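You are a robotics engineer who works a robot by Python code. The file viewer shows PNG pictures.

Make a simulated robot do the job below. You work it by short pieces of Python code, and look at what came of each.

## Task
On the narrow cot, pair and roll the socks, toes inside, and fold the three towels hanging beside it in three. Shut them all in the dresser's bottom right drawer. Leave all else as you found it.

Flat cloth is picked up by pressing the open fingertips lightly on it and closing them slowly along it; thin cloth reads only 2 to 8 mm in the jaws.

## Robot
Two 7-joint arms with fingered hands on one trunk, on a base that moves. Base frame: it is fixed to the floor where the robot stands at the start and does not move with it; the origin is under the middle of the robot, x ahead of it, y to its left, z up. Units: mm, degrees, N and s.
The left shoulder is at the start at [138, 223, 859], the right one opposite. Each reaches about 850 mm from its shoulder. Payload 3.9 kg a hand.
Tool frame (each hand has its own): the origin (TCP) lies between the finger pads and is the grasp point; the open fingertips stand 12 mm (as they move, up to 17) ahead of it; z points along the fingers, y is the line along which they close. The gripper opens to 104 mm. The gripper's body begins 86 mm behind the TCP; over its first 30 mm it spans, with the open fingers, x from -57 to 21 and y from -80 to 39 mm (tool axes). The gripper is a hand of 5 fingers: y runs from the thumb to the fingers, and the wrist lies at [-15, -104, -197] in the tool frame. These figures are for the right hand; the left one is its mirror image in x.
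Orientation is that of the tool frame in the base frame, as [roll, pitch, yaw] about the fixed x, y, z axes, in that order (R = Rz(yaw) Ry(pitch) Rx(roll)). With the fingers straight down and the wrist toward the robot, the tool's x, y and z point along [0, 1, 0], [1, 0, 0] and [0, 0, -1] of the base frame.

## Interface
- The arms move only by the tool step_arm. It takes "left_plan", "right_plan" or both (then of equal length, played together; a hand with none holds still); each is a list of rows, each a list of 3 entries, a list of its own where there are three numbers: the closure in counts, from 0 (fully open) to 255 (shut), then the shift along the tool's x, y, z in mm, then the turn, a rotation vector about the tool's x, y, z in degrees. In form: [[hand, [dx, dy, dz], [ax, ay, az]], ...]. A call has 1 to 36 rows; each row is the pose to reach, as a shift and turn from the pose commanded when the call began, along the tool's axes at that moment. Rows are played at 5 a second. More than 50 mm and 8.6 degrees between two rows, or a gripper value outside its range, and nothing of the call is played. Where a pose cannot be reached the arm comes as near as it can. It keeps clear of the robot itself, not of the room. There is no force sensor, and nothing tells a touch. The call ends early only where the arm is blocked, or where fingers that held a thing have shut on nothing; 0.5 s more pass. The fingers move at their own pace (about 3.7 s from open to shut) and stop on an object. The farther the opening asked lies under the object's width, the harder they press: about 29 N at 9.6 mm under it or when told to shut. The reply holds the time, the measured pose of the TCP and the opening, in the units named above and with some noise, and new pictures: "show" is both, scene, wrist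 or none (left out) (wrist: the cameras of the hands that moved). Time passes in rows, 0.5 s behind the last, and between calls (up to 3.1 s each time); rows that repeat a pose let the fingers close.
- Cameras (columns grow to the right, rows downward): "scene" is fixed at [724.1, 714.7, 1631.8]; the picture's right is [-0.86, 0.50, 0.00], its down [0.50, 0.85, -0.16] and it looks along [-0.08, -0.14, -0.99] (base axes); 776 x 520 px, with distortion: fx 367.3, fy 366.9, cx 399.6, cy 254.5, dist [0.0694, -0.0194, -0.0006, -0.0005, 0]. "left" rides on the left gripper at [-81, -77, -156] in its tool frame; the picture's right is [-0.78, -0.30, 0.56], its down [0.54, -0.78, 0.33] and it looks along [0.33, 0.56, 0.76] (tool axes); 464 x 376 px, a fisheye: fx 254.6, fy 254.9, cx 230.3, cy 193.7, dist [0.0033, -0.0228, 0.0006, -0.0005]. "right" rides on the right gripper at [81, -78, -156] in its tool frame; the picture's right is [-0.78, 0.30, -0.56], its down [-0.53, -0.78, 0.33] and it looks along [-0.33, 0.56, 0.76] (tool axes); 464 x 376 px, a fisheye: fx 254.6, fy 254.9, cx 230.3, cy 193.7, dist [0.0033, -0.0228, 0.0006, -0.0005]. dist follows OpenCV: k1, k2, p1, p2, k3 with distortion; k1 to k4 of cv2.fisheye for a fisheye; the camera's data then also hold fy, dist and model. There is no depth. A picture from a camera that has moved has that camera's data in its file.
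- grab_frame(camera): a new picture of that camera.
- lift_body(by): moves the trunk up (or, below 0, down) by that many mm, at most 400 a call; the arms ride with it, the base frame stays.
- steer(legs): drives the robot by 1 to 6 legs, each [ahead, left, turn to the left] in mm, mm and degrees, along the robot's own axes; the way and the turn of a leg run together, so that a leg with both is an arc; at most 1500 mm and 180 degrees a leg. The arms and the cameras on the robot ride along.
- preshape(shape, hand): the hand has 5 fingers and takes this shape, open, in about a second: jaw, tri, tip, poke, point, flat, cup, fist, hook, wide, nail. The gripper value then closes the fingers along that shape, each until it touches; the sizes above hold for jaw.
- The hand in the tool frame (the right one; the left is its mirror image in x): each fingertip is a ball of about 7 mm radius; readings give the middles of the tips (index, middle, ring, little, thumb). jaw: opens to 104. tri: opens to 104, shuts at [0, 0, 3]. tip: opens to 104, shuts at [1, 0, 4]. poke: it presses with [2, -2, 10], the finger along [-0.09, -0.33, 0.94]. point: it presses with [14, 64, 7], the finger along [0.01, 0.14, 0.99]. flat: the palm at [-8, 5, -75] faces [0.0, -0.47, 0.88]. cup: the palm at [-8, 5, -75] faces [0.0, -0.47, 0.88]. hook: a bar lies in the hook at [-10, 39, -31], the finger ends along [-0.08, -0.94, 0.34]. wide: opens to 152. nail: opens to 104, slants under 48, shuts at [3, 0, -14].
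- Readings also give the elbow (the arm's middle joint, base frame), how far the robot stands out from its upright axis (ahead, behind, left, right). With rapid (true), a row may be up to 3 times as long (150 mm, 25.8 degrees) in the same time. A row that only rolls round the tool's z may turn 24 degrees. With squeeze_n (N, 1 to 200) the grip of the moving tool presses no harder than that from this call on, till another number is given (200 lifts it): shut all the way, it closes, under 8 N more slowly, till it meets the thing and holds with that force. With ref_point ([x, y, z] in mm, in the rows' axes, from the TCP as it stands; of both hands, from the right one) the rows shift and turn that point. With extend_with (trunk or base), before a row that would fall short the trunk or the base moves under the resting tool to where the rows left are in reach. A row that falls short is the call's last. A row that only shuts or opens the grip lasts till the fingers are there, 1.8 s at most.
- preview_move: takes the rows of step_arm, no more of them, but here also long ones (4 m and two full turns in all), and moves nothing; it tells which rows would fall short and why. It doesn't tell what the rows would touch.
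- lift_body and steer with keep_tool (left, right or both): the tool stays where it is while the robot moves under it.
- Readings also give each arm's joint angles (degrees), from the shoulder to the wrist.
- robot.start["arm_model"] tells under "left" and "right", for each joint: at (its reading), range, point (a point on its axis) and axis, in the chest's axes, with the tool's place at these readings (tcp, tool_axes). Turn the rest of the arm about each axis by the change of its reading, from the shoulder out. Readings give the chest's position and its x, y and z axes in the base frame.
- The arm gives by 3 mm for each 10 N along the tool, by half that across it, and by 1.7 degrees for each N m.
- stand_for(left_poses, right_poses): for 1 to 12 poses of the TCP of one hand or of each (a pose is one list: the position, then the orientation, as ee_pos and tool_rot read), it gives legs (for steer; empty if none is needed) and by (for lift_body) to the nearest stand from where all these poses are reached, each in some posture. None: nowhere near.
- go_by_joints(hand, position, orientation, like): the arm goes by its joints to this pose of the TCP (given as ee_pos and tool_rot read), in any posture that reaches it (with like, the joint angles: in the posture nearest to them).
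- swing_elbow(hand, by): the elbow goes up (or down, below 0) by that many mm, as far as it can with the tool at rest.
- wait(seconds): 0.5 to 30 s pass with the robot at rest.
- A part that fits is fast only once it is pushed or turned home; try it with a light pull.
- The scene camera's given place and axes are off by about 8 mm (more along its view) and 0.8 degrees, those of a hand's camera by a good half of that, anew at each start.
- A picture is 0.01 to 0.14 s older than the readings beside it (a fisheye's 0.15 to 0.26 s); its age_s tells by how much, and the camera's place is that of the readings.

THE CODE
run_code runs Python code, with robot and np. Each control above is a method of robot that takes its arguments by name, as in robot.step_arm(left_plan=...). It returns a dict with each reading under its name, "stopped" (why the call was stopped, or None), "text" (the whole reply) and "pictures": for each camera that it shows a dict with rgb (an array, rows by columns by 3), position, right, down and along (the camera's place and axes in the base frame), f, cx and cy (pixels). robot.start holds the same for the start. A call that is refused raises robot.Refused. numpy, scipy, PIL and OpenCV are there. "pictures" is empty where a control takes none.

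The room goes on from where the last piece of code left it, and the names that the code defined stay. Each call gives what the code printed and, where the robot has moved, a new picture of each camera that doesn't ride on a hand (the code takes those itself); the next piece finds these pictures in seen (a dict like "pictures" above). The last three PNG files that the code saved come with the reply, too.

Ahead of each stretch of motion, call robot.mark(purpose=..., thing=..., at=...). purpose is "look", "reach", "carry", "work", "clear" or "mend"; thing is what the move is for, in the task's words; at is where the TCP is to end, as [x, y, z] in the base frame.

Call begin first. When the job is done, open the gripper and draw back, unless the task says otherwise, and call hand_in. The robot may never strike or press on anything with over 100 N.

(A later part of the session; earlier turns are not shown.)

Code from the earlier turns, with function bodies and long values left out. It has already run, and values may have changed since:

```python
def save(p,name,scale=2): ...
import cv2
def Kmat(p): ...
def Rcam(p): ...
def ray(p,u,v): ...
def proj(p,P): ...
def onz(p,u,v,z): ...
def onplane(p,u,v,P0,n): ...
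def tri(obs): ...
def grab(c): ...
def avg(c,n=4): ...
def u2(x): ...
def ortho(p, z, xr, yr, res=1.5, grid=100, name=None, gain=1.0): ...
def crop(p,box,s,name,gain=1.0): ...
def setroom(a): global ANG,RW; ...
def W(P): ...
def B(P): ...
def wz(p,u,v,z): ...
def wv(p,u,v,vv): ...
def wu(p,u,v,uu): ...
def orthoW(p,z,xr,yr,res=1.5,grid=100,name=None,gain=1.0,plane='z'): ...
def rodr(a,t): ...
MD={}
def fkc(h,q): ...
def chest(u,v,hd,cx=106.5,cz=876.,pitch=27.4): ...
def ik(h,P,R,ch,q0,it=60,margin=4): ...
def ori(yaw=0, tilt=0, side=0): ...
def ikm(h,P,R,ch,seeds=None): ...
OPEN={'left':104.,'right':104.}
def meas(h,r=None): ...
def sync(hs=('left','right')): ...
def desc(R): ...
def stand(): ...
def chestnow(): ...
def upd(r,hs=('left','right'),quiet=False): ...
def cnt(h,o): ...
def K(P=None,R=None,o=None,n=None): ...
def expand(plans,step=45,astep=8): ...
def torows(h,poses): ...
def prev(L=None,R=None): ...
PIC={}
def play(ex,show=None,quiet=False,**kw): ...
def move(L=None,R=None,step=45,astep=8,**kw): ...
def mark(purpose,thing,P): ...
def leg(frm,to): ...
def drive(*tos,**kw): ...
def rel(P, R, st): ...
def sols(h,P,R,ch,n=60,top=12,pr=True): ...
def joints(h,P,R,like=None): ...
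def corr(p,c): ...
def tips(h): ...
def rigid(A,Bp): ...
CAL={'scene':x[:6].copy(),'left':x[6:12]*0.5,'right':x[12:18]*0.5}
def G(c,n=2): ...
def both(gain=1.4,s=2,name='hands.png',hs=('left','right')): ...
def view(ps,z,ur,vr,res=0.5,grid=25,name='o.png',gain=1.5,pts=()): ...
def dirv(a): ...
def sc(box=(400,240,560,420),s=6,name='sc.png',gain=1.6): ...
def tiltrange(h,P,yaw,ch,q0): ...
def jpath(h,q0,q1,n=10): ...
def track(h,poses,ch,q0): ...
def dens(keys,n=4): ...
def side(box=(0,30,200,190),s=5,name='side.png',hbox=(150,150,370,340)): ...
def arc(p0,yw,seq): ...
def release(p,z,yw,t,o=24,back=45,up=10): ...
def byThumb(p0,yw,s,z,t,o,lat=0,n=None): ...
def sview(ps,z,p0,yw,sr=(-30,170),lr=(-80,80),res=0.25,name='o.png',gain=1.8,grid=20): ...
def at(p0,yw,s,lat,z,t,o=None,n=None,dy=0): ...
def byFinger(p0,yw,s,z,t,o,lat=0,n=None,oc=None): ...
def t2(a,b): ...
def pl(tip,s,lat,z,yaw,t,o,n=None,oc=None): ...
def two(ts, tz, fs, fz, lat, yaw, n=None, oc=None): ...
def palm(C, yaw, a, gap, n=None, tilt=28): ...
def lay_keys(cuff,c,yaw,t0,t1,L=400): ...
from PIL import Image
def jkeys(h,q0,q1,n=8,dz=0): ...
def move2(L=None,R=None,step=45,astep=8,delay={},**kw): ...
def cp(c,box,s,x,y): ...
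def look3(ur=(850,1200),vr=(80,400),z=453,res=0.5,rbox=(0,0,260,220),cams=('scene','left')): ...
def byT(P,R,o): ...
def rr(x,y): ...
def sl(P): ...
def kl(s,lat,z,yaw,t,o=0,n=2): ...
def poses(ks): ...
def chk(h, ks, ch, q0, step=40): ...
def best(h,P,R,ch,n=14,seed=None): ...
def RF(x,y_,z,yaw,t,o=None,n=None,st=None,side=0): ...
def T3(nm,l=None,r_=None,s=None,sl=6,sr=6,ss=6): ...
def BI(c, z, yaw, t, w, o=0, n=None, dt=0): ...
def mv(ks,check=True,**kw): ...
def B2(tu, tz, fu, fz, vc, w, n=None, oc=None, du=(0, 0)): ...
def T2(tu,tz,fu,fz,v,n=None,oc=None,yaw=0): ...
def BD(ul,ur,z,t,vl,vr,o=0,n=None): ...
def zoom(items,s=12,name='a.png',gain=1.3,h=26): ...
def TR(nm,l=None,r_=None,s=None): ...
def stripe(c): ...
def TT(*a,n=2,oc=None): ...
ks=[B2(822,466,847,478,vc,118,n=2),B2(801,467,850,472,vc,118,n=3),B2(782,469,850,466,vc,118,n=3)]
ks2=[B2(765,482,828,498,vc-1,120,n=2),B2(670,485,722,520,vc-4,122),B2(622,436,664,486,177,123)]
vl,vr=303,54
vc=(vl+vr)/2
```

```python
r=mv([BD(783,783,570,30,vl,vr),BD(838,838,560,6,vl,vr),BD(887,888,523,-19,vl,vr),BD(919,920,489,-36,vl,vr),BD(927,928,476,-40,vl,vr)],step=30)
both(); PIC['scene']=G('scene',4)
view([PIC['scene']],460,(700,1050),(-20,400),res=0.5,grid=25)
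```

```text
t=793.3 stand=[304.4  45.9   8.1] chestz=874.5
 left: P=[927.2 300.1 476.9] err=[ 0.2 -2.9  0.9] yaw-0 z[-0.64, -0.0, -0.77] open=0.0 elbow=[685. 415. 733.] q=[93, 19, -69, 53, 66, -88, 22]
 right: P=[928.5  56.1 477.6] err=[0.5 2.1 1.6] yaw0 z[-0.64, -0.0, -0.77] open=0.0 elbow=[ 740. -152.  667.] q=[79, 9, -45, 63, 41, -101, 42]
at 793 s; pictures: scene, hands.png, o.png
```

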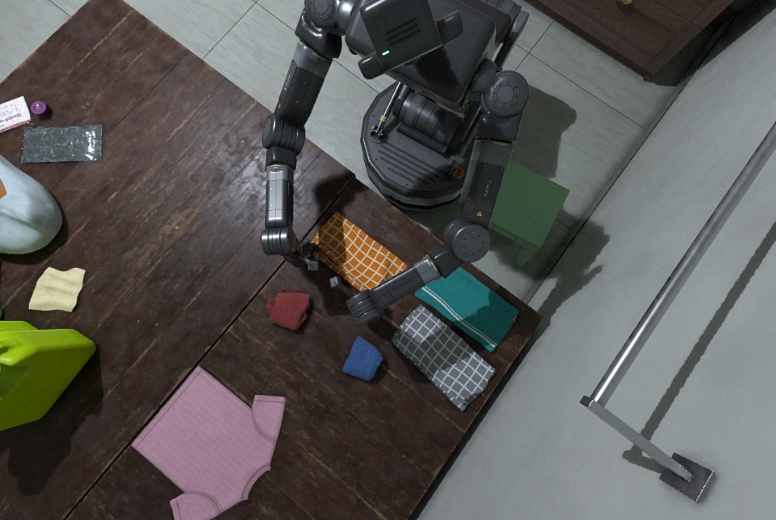

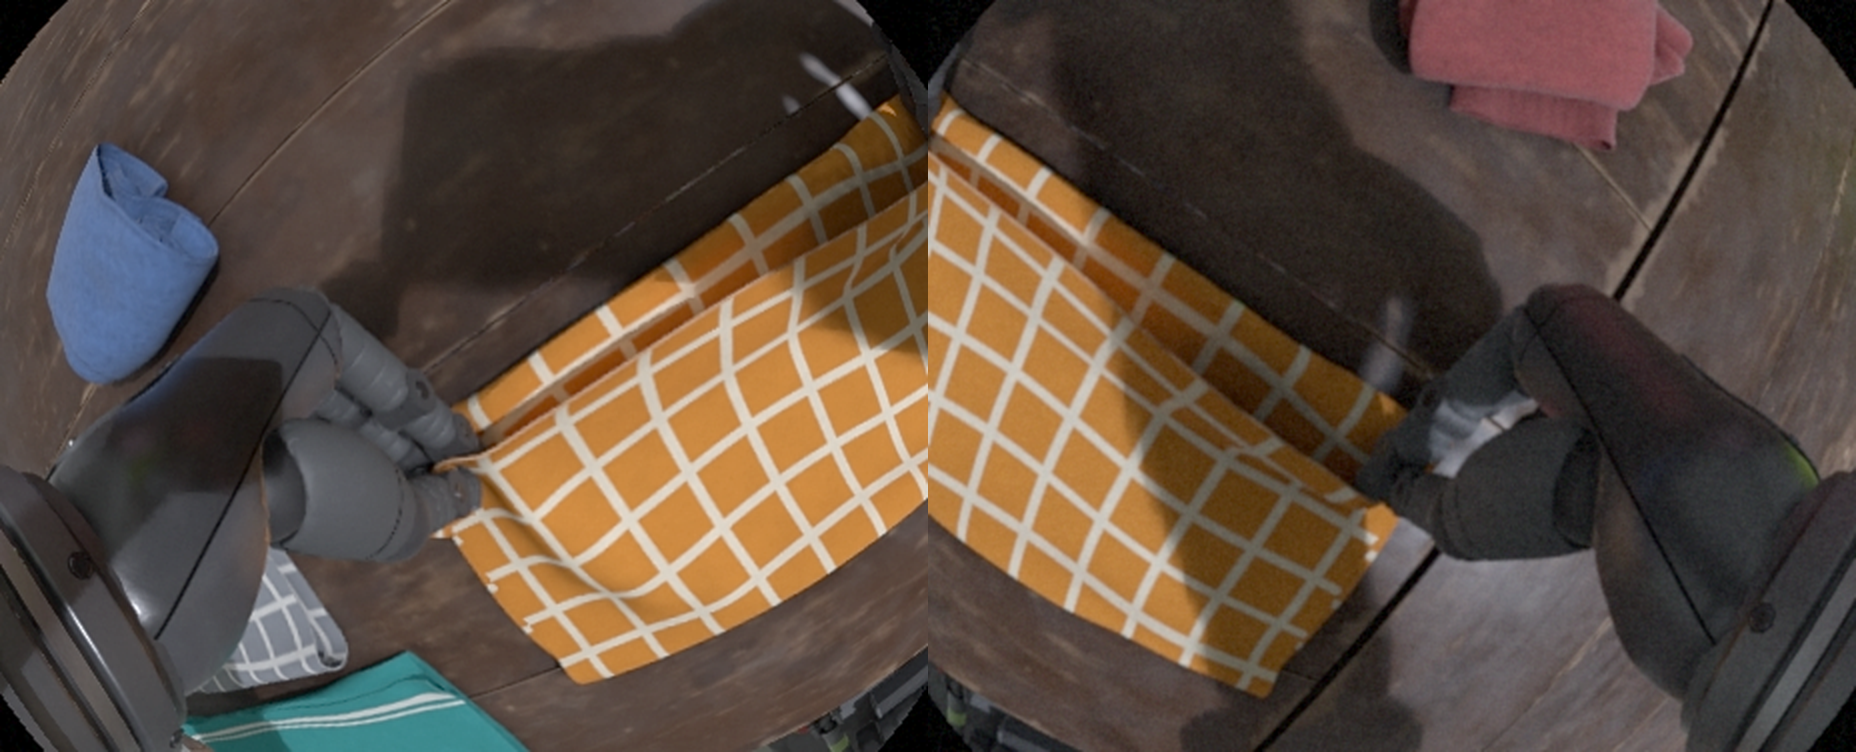

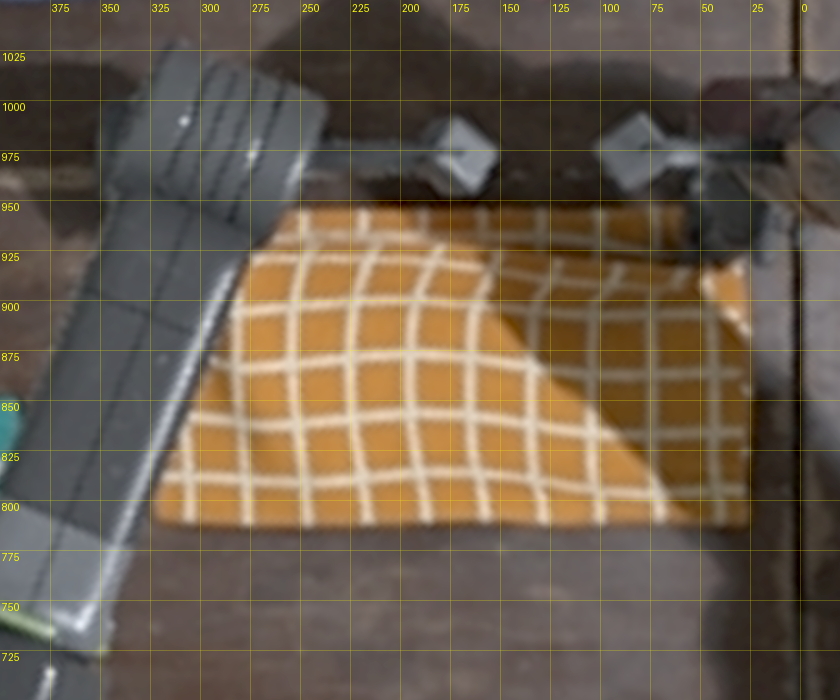

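```python
L=[T2(916,478,943,468,vl-2,2),T2(910,474,958,471,vl-2,4),T2(894,495,954,501,vl-2,2),K((850,270,570),ori(4,10),54),RF(440,135,620,0,20,56)]
R=[T2(917,478,944,468,vr+2,2),T2(911,474,959,471,vr+2,4),T2(895,495,955,501,vr+2,2),K((860,30,570),ori(4,10),54),RF(440,-135,620,0,20,56)]
r=prev(L=L,R=R)
if 'every row' in r['text']:
    mark('clear','orange towel',R[-1]['P'])
    r=move(L=L,R=R)
    for c in ('left','right','scene'): PIC[c]=G(c,4)
    view([PIC['scene']],458,(620,1250),(-20,780),res=0.7,grid=50); both()
```

```text
left hand would fall short: row 10 (row 10: joint 4 at its end (1 is at the shoulder); short by 61.0 mm and 5.0 degrees; the last pose is in reach with the trunk moved by 50.0 mm; with extend_with the robot looks for a place from which the rows are in reach)
right hand would fall short: row 10 (row 10: joint 4 at its end (1 is at the shoulder); short by 54.0 mm and 5.0 degrees; the last pose is in reach with the trunk moved by 50.0 mm; with extend_with the robot looks for a place from which the rows are in reach)
left fingertips at the last pose, as now bent (base frame): [[587.0, 493.0, 617.0], [574.0, 509.0, 616.0], [562.0, 519.0, 620.0], [552.0, 531.0, 631.0], [574.0, 496.0, 617.0]]
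right fingertips at the last pose, as now bent (base frame): [[708.0, 266.0, 617.0], [724.0, 262.0, 615.0], [727.0, 238.0, 620.0], [732.0, 224.0, 632.0], [717.0, 257.0, 619.0]]
at 793 s; pictures: scene
```

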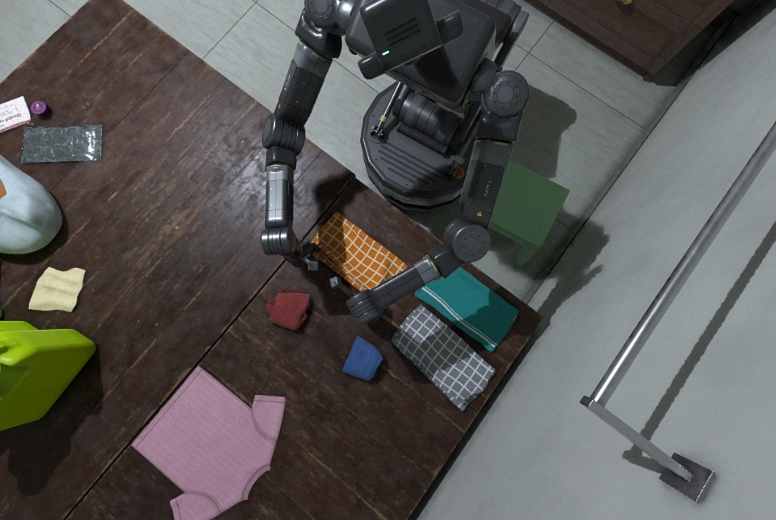

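```python
L=[T2(916,478,943,468,vl-2,2),T2(910,474,958,471,vl-2,4),T2(894,495,954,501,vl-2,2),K((850,280,540),ori(4,10),54),RF(470,140,545,0,25,56)]
R=[T2(917,478,944,468,vr+2,2),T2(911,474,959,471,vr+2,4),T2(895,495,955,501,vr+2,2),K((860,20,540),ori(4,10),54),RF(470,-140,545,0,25,56)]
r=prev(L=L,R=R)
if 'every row' in r['text']:
    mark('clear','orange towel',R[-1]['P'])
    r=move(L=L,R=R)
    for c in ('left','right','scene'): PIC[c]=G(c,4)
    view([PIC['scene']],458,(620,1250),(-20,780),res=0.7,grid=50); both()
```

```text
every row is in reach
left fingertips at the last pose, as now bent (base frame): [[610.0, 512.0, 543.0], [598.0, 528.0, 542.0], [585.0, 538.0, 544.0], [575.0, 550.0, 556.0], [598.0, 515.0, 542.0]]
right fingertips at the last pose, as now bent (base frame): [[736.0, 277.0, 542.0], [753.0, 273.0, 541.0], [755.0, 249.0, 545.0], [760.0, 234.0, 557.0], [745.0, 268.0, 545.0]]
t=796.7 stand=[304.4  45.9   8.1] chestz=874.2
 left: P=[749.7 251.5 545.3] err=[-0.1  0.7  0.3] yaw8 z[0.42, 0.06, -0.91] open=54.6 elbow=[492. 533. 656.] q=[56, 48, -77, 142, -24, -90, 81]
 right: P=[789.7 -26.4 545. ] err=[ 0.3 -0.   0. ] yaw8 z[0.42, 0.06, -0.91] open=55.2 elbow=[ 599. -367.  641.] q=[50, 47, -70, 142, -24, -87, 76]
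at 797 s; pictures: scene, o.png, hands.png
```

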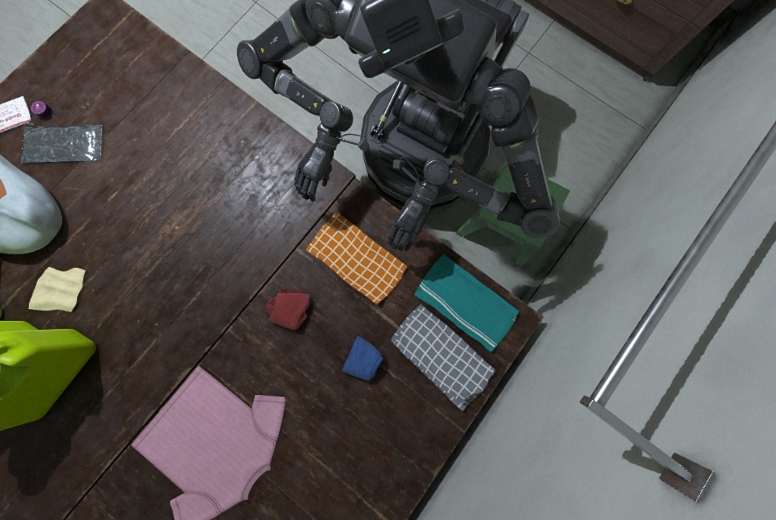

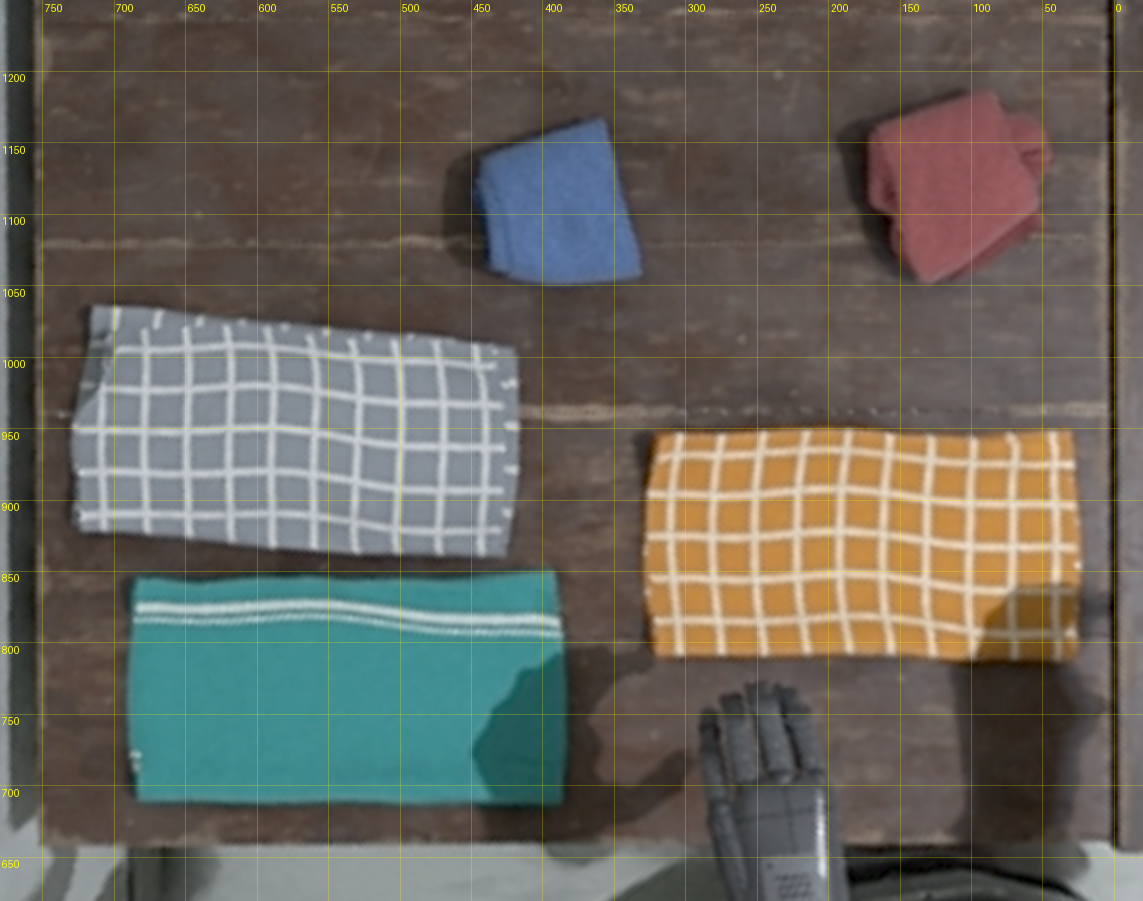

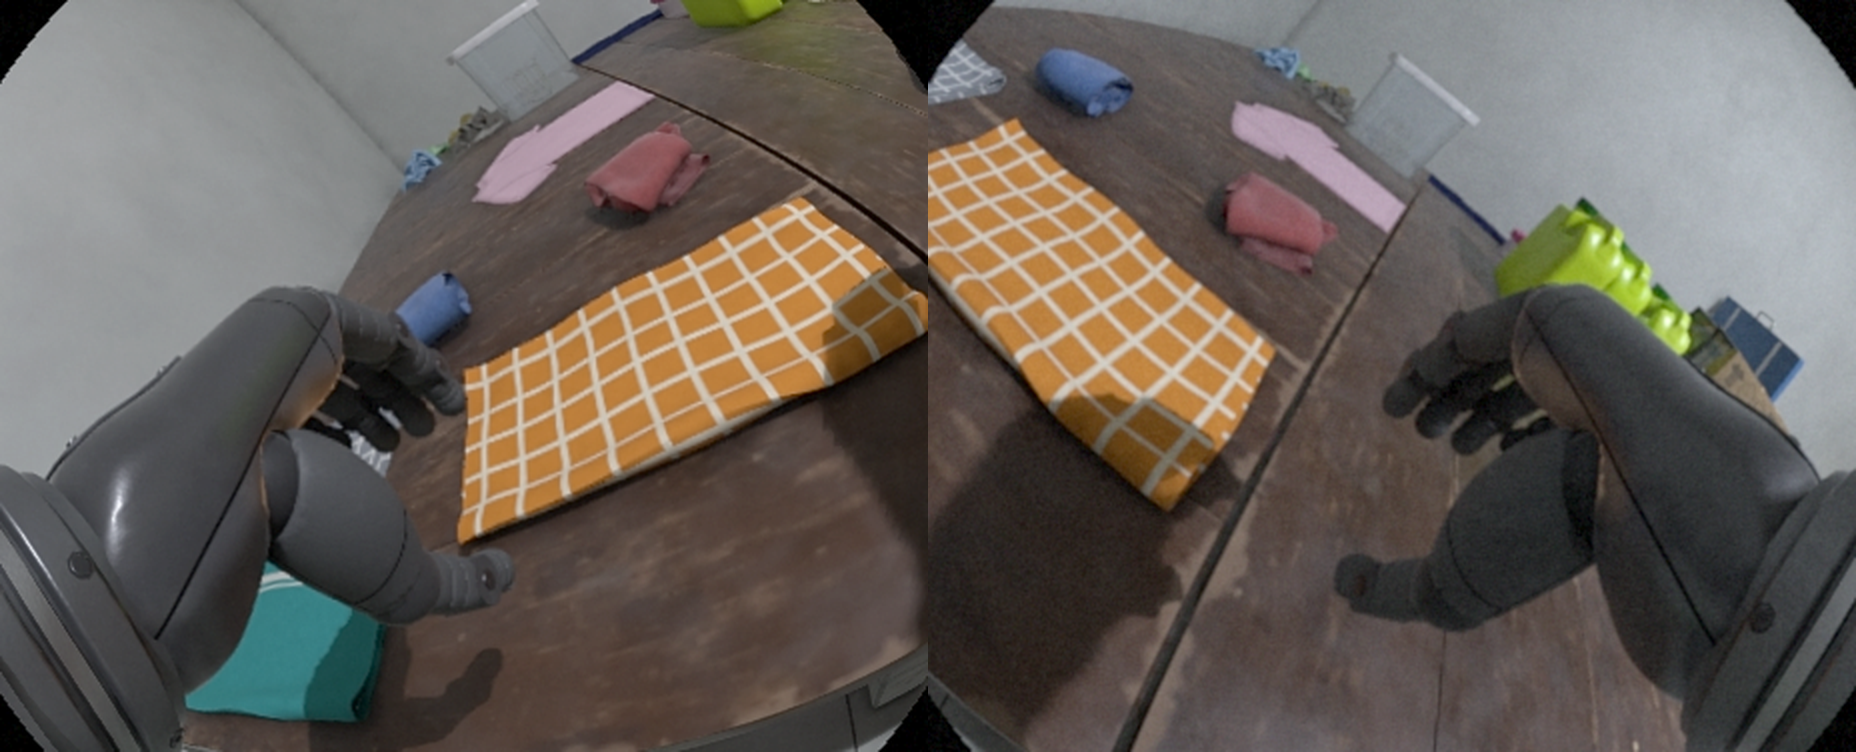

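```python
S=PIC['scene']
feet=[wz(S,x,y_,0) for x,y_ in ((458,233),(520,266),(488,181))]
print([f.round() for f in feet])
for z in (200,250,280): print(z,[wz(S,x,y_,z).round()[:2] for x,y_ in ((509,159),(569,190),(538,250),(479,217))])
STOOL=np.array([feet[0][:2],feet[1][:2],feet[1][:2]+feet[2][:2]-feet[0][:2],feet[2][:2]],np.float32)
def path(f,t,n=20):
    a,l,th=leg(f,t); out=[]
    for s in np.linspace(0,1,n):
        T=np.radians(th)*s; d=np.array([a,l])*s*np.sinc(T/2/np.pi); an=np.radians(f[2])+T/2
        out.append((f[0]+np.cos(an)*d[0]-np.sin(an)*d[1],f[1]+np.sin(an)*d[0]+np.cos(an)*d[1],f[2]+th*s))
    return np.array(out)
def clear(*tos,f=None,dr=-600,drv=40):
    f=stand() if f is None else f; ps=[]
    for t in tos: ps.append(path(f,t)); f=t
    ps=np.vstack(ps)
    ds=[-cv2.pointPolygonTest(STOOL,(float(p[0]),float(p[1])),True)-265 for p in ps]
    D=np.array([[dr,drv],[dr,660],[-900,660],[-900,drv]],np.float32)
    dd=[-cv2.pointPolygonTest(D,(float(p[0]),float(p[1])),True)-265 for p in ps]
    hip=np.array([p[:2]-430*dirv(p[2]) for p in ps])
    dh=[-cv2.pointPolygonTest(D,(float(p[0]),float(p[1])),True)-130 for p in hip]
    print('stool gap',round(min(ds)),'drawer gap',round(min(dd)),'hip-drawer',round(min(dh)),'hip u',hip[:,0].min().round(),hip[:,0].max().round(),'hip v',hip[:,1].min().round(),hip[:,1].max().round())
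    return ps
clear((70,-50,80),(-30,130,180)); clear((60,-30,70),(-40,130,175)); clear((100,-30,50),(-40,130,175)); clear((0,0,90),(-40,130,175));
```

```text
[array([473., 384.,   0.]), array([427., 690.,   0.]), array([190., 348.,  -0.])]
200 [array([155., 366.]), array([118., 631.]), array([395., 673.]), array([426., 413.])]
250 [array([182., 367.]), array([147., 623.]), array([414., 663.]), array([444., 412.])]
280 [array([199., 368.]), array([164., 618.]), array([425., 657.]), array([455., 412.])]
stool gap 28 drawer gap 305 hip-drawer 344 hip u -150.0 419.0 hip v -473.0 130.0
stool gap 31 drawer gap 295 hip-drawer 339 hip u -164.0 396.0 hip v -435.0 93.0
stool gap 6 drawer gap 295 hip-drawer 332 hip u -187.0 396.0 hip v -394.0 93.0
stool gap 1 drawer gap 295 hip-drawer 342 hip u -151.0 391.0 hip v -430.0 92.0
at 797 s; pictures: none, as the robot has not moved
```

```python
clear((50,-50,80),(-15,115,180))
mark('reach','bottom right drawer',(-610,345,220))
r=drive((50,-50,80),(-15,115,180))
for c in ('left','right','scene'): PIC[c]=G(c,5)
both(gain=1.7)
```

```text
stool gap 32 drawer gap 320 hip-drawer 342 hip u -156.0 427.0 hip v -473.0 115.0
t=804.4 stand=[ -20.9  122.  -181.5] chestz=874.0
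 left: P=[-492.3  -10.3  545.2] err=[0. 0. 0.] yaw178 z[-0.42, 0.01, -0.91] open=54.6 elbow=[-285. -331.  655.] q=[56, 48, -77, 142, -23, -90, 81]
 right: P=[-485.4  270.5  545.1] err=[0. 0. 0.] yaw179 z[-0.42, 0.01, -0.91] open=55.2 elbow=[-241.  575.  641.] q=[50, 47, -70, 143, -24, -87, 76]
at 804 s; pictures: scene, hands.png
```

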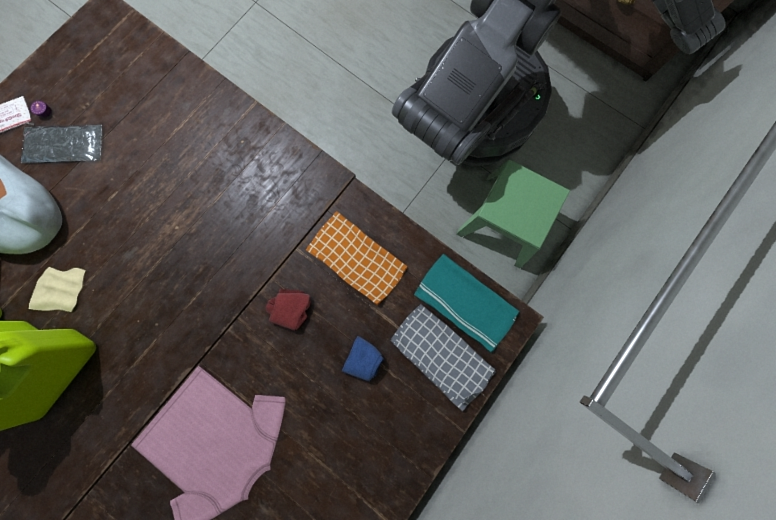

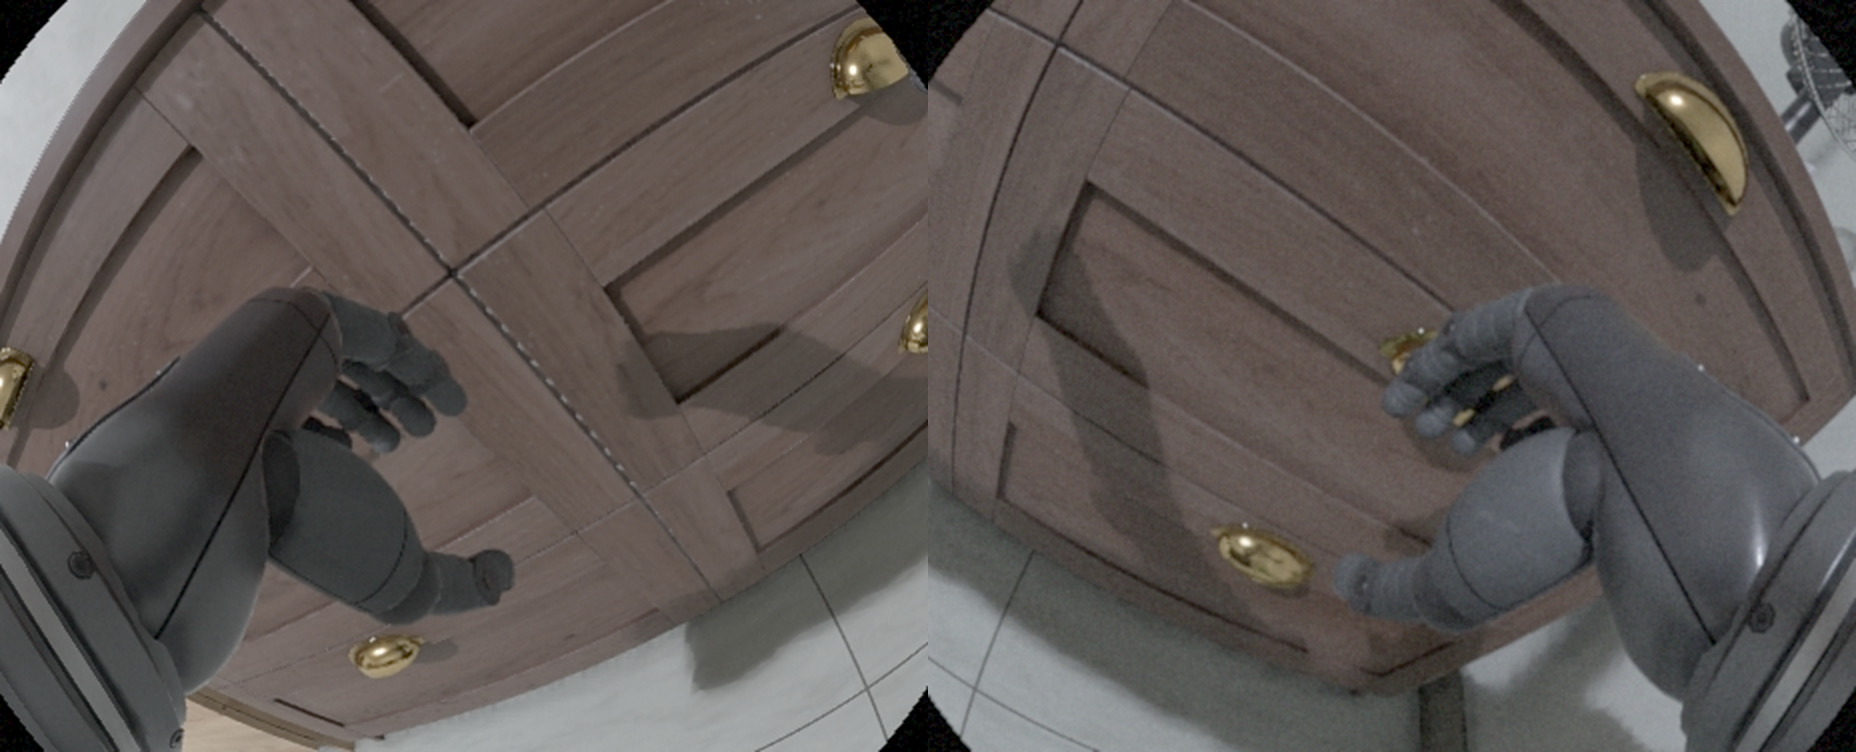

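```python
TR('j1',(226.5,136.5),(65,22.5)); TR('j2',(320.5,247.5),(18,168)); TR('panel tl',(303,145),(80.5,91.5)); TR('panel bl',(339.5,200.5),(55,157.5)); TR('pan2 tl',(364,245),(41,211)); TR('pan2 bl',(379.5,274),(38,248))
crop(PIC['right'],(120,240,220,320),12,'a.png',1.5); crop(PIC['left'],(150,295,240,360),12,'b.png',1.5)
crop(PIC['right'],(335,20,435,125),9,'c.png',1.5)
```

```text
j1 [-608.3   14.8  572.9] [0.6, 0.6]
j2 [-606.    16.3  345.2] [1.9, 1.9]
panel tl [-612.5   76.   509.5] [0.1, 0.1]
panel bl [-607.3   77.6  408.4] [1.1, 1.1]
pan2 tl [-606.3   77.6  288.6] [1.8, 1.8]
pan2 bl [-617.8   80.2  146.3] [1.1, 1.1]
at 804 s; pictures: a.png, b.png, c.png
```

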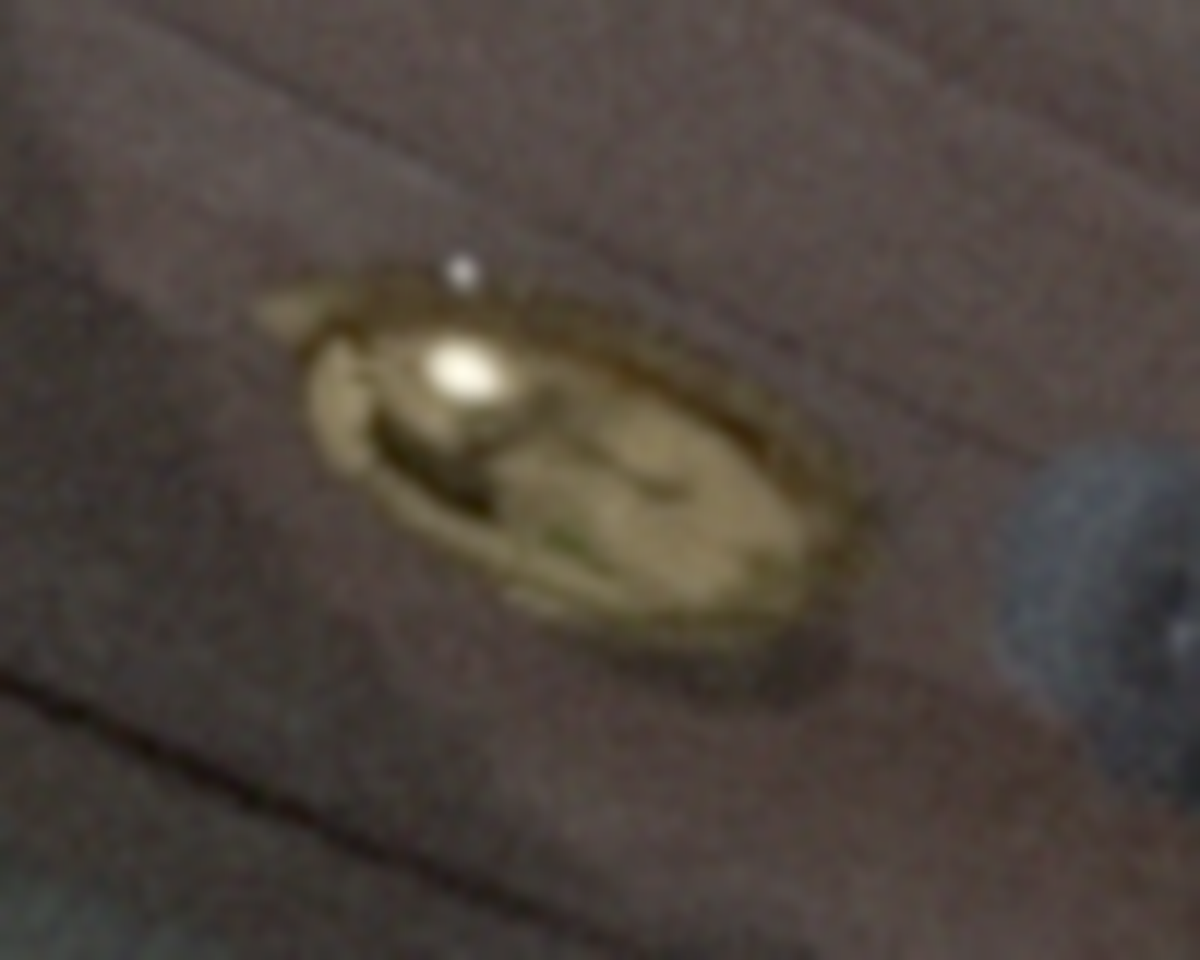

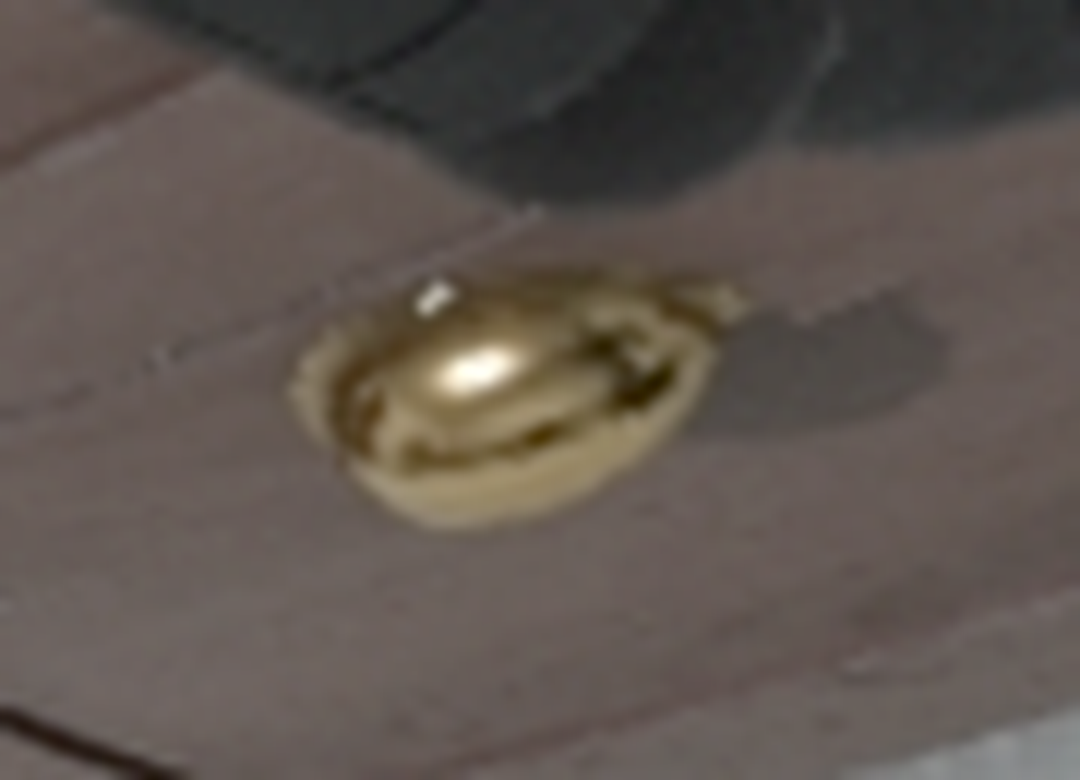

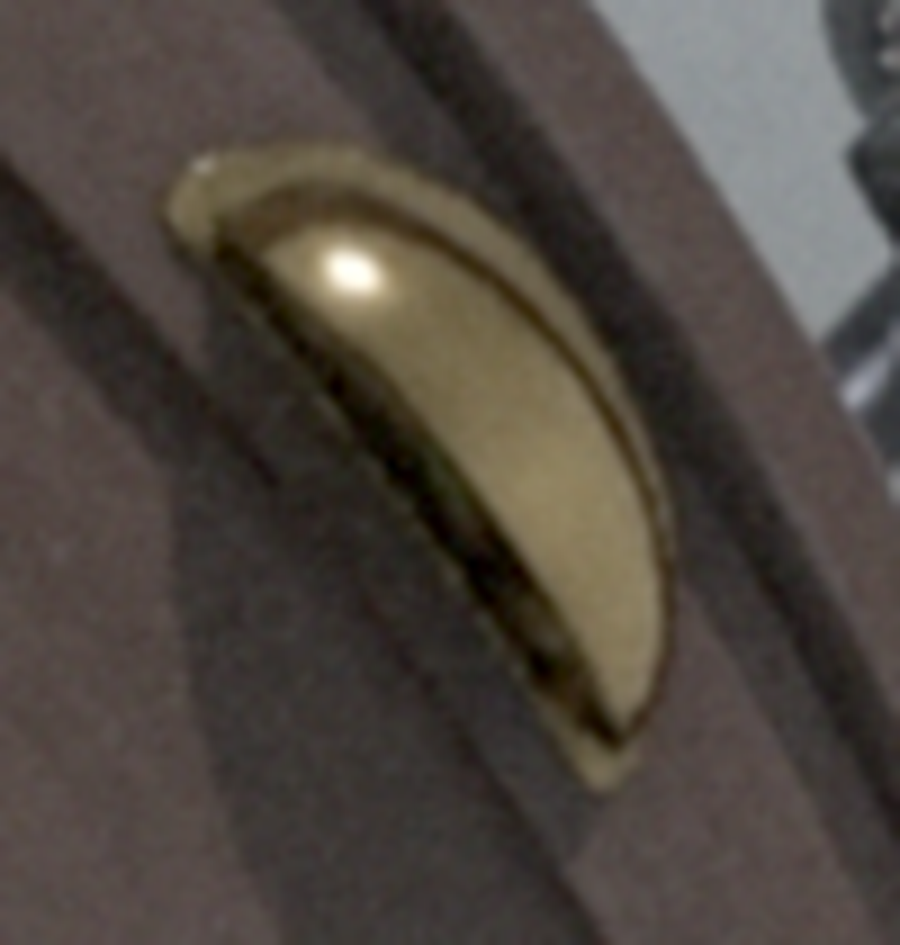

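```python
zoom([('left',(436,350)),('right',(26,348))],s=12,gain=1.2,name='z.png')
view([PIC[c] for c in ('left','right','scene')],0,(-800,-300),(-100,800),res=1.4,grid=100,gain=1.8,name='f.png')
ims=[np.array(orthoW(PIC[c],-620,(0,850),(-100,750),res=1.3,grid=50,gain=1.8,plane='u')) for c in ('left','right','scene')]
Image.fromarray(np.hstack(ims)).save('front.png')
print(CAL)
```

```text
{'scene': array([ 2.9,  1.2,  7.9,  0.4,  0.5, -0.1]), 'left': array([-0.5,  0.5, -2.2,  0. ,  0.1, -0.3]), 'right': array([-0.3, -0.1,  0.5, -0. ,  0.1,  0.1])}
at 804 s; pictures: z.png, f.png, front.png
```

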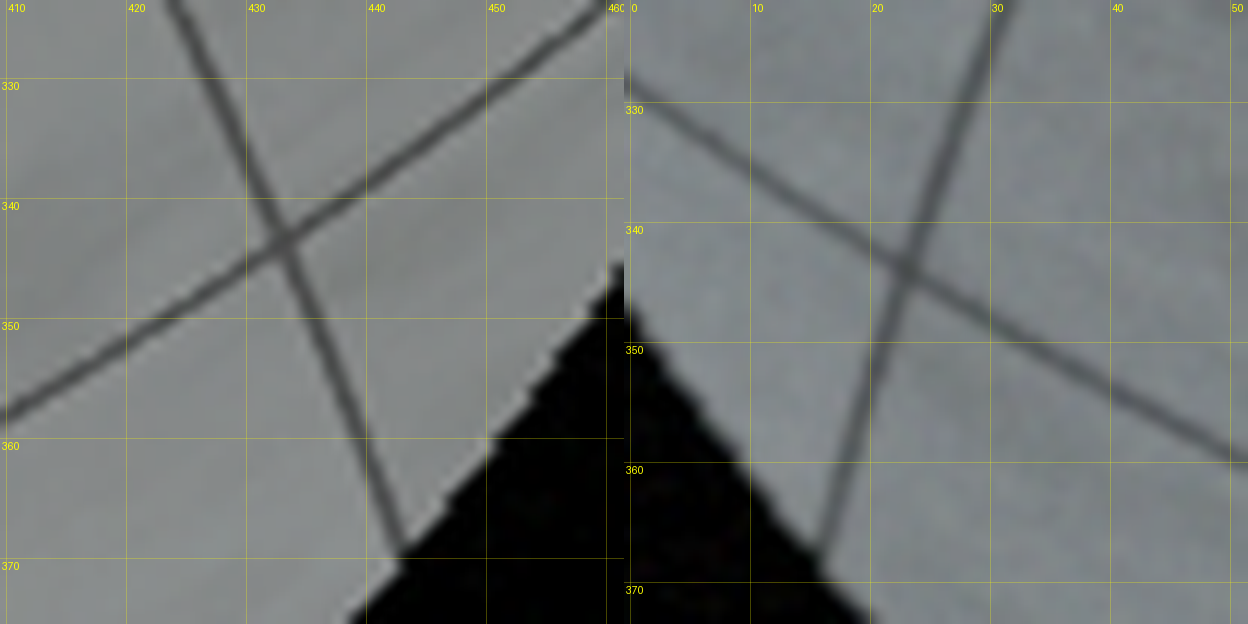

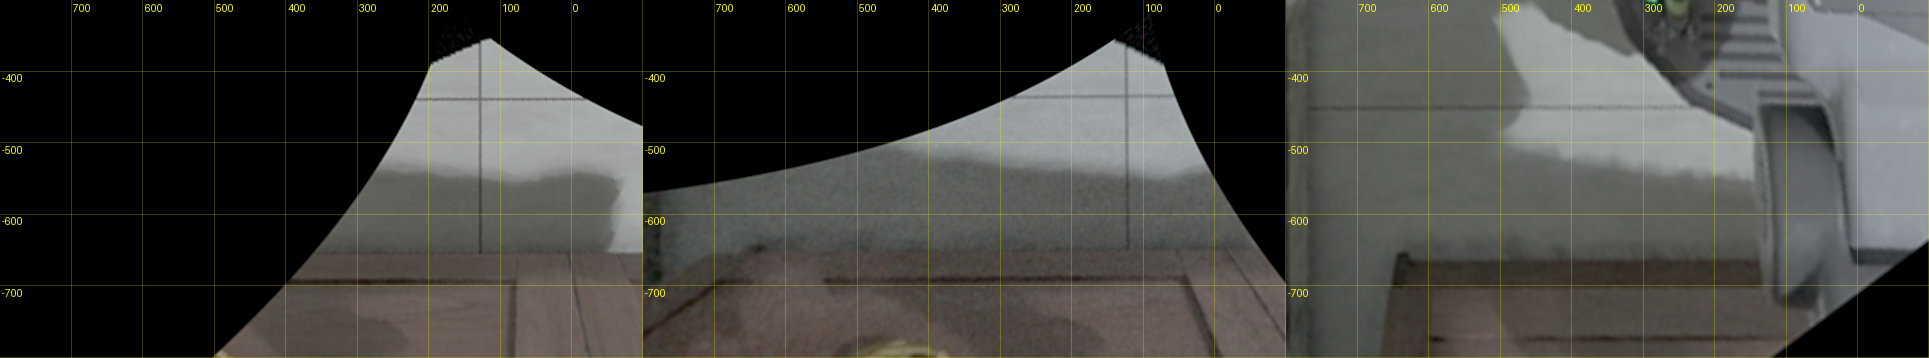

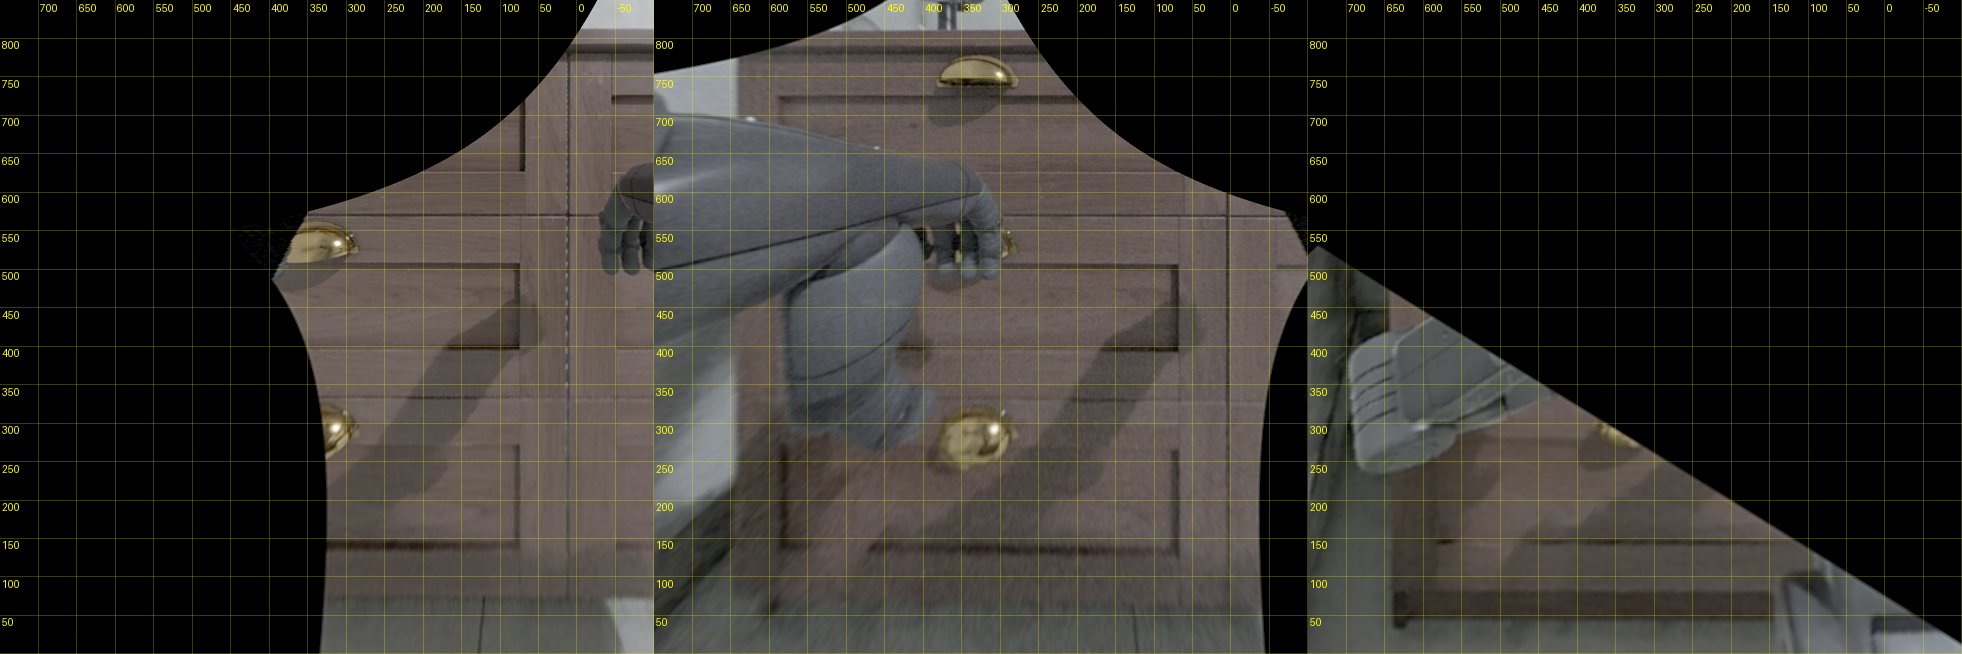

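```python
print(MD['right']['rng'])
for st in [(-21,122,178.5),(40,110,180),(90,80,180),(60,90,170)]:
    ch=chest(*st)
    for t in (-90,-100,-110):
        for h in ('right',):
            R_=ori(0,t); P=np.array([-612.,338,322])
            b=best(h,P,R_,ch,n=25)
            E,m,ev,qs=chk(h,[K(P,R_),K(P+[310,0,0],R_)],ch,b[3])
            print(st,t,h,'err',round(b[2],1),'margin',round(-b[1]),b[3].round(),'elbow',b[4].round(),'| pull',E,m,qs[-1].round())
```

```text
[[ -66.  170.]
 [ -23.  147.]
 [-147.  147.]
 [   2.  144.]
 [-164.  164.]
 [-115.  115.]
 [-172.  172.]]
(-21, 122, 178.5) -90 right err 0.0 margin 58 [ 57.  35. -88.  81. -30. -48. -72.] elbow [-290.  524.  616.] | pull 0 38 [  28.   44. -100.  100.  -61.  -77.  -58.]
(-21, 122, 178.5) -100 right err 0.1 margin 53 [ 44.  30. -71.  74. -55. -44. -66.] elbow [-241.  499.  580.] | pull 0 43 [ 13.  40. -81.  90. -80. -72. -53.]
(-21, 122, 178.5) -110 right err 0.0 margin 50 [ 52.  27. -89.  63. -64. -56. -44.] elbow [-276.  482.  584.] | pull 0 28 [ 24.  35. -99.  79. -80. -87. -44.]
(40, 110, 180) -90 right err 0.1 margin 56 [ 57.  33. -78.  72. -28. -39. -78.] elbow [-245.  493.  611.] | pull 0 43 [ 25.  47. -86. 101. -59. -67. -62.]
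(40, 110, 180) -100 right err 0.0 margin 53 [ 57.  30. -84.  64. -48. -42. -57.] elbow [-247.  477.  603.] | pull 0 40 [ 28.  43. -93.  92. -68. -75. -52.]
(40, 110, 180) -110 right err 0.0 margin 47 [ 52.  24. -78.  52. -71. -45. -41.] elbow [-233.  446.  580.] | pull 0 39 [ 22.  37. -85.  81. -83. -76. -45.]
(90, 80, 180) -90 right err 0.0 margin 54 [ 64.  31. -82.  60. -25. -30. -75.] elbow [-226.  452.  625.] | pull 0 44 [ 32.  50. -87. 100. -54. -62. -60.]
(90, 80, 180) -100 right err 0.0 margin 50 [ 63.  27. -88.  52. -50. -35. -47.] elbow [-228.  433.  615.] | pull 0 44 [ 36.  46. -96.  91. -64. -71. -49.]
(90, 80, 180) -110 right err 0.2 margin 35 [  47.   13.  -38.   37. -119.  -26.  -24.] elbow [-175.  366.  561.] | pull 0 35 [  -1.   25.  -31.   81. -118.  -41.  -37.]
(60, 90, 170) -90 right err 0.0 margin 42 [ 60.  19. -73.  57. -25. -28. -92.] elbow [-197.  450.  595.] | pull 0 42 [ 24.  43. -74. 100. -57. -51. -75.]
(60, 90, 170) -100 right err 0.0 margin 39 [ 67.  16. -96.  49. -48. -35. -51.] elbow [-225.  439.  609.] | pull 0 39 [  43.   40. -104.   91.  -63.  -70.  -54.]
(60, 90, 170) -110 right err 0.2 margin 31 [ 56.   8. -68.  33. -96. -33. -30.] elbow [-194.  388.  574.] | pull 0 31 [ 17.  34. -65.  80. -97. -54. -47.]
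at 804 s; pictures: none, as the robot has not moved
```

```python
r=robot.preshape(shape='hook',hand='right'); OPEN['right']=104
print(r['text']); both(gain=1.7,hs=('right',))
```

```text
time_s: 806.0
left_ee_pos: [-452.6, -194.6, 544.8]
left_tool_rot: [155.1, 0.1, -69.5]
left_opening: 54.6
left_shape: jaw
left_fingertips: [[-5.8, 34.5, 4.9], [10.6, 34.9, 4.0], [27.5, 34.6, -0.1], [42.8, 37.1, -12.1], [1.1, -36.7, 2.4]]
left_joint angles: [56.5, 48.4, -77.4, 142.5, -23.3, -89.7, 81.0]
left_elbow: [-140.0, -414.0, 655.0]
right_ee_pos: [-551.7, 68.3, 544.8]
right_tool_rot: [155.0, 0.0, -69.3]
right_opening: 40.0
right_shape: hook
right_fingertips: [[8.1, 35.0, -14.3], [-10.1, 38.9, -8.2], [-27.5, 34.0, -15.6], [-47.0, 23.9, -28.8], [49.8, 49.2, -42.9]]
right_joint angles: [49.6, 47.5, -70.2, 142.5, -24.4, -87.3, 76.5]
right_elbow: [-439.0, 442.0, 641.0]
trunk travel left (down, up): [-21.0, 370.0]
robot x, y, heading: [-65.1, 105.2, -159.4]
stands out: [520.0, 460.0, 520.0, 520.0]
chest position: [-160.4, 64.2, 873.9]
chest axes: [[-0.8293, -0.3113, -0.4641], [0.3515, -0.9362, 0.0], [-0.4345, -0.1632, 0.8858]]
at 806 s; pictures: scene, hands.png
```

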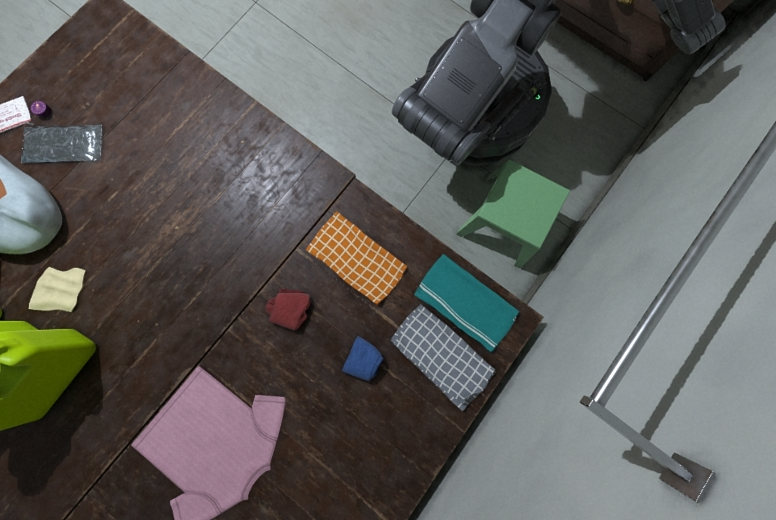

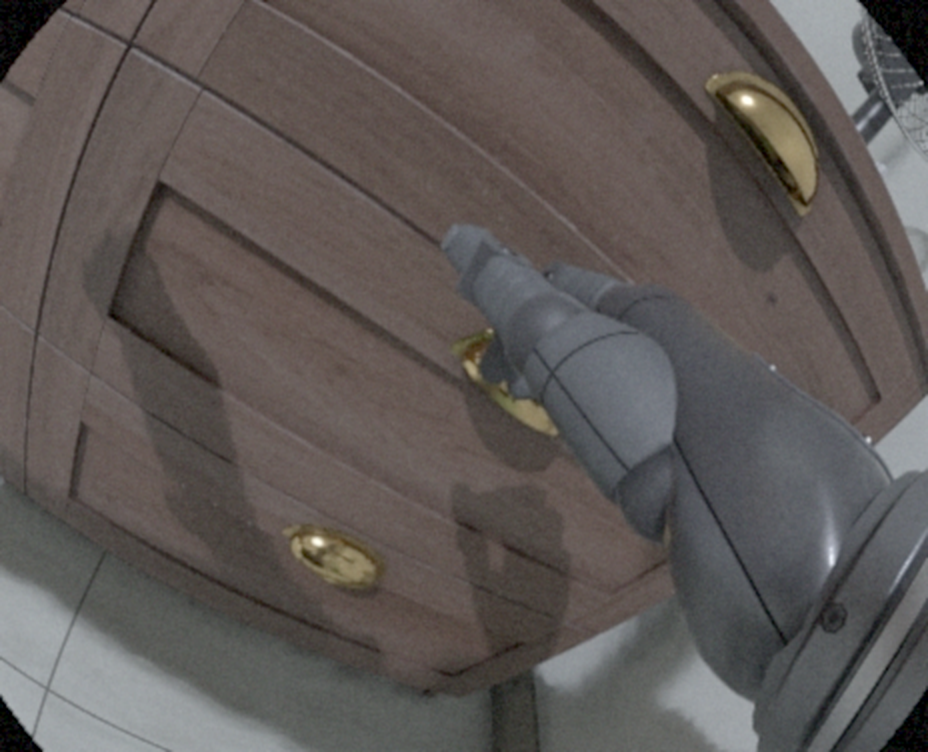

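```python
PIC['right']=G('right',8); PIC['left']=G('left',6)
a=wu(PIC['right'],140.8,266.2,-612); print(a.round(1))
b=wu(PIC['left'],212,320.3,-612); print(b.round(1))
I1=orthoW(PIC['right'],a[2],(-660,-540),(260,400),res=0.2,grid=10,gain=1.7)
I2=orthoW(PIC['left'],b[2],(-660,-540),(-370,-230),res=0.2,grid=10,gain=1.7)
Image.fromarray(np.hstack([np.array(I1),np.array(I2)])).save('a.png')
I1=orthoW(PIC['right'],-612,(720,800),(260,400),res=0.2,grid=10,gain=1.7,plane='u')
I2=orthoW(PIC['left'],-612,(490,570),(260,400),res=0.2,grid=10,gain=1.7,plane='u')
Image.fromarray(np.hstack([np.array(I1),np.array(I2)])).save('b.png')
print(W(PIC['right']['position']),W(PIC['left']['position']))
```

```text
[-612.   275.8  290.7]
[-612.  -252.9  292.4]
[-352.   185.3  652.2] [-352.4   67.1  654.1]
at 806 s; pictures: a.png, b.png
```

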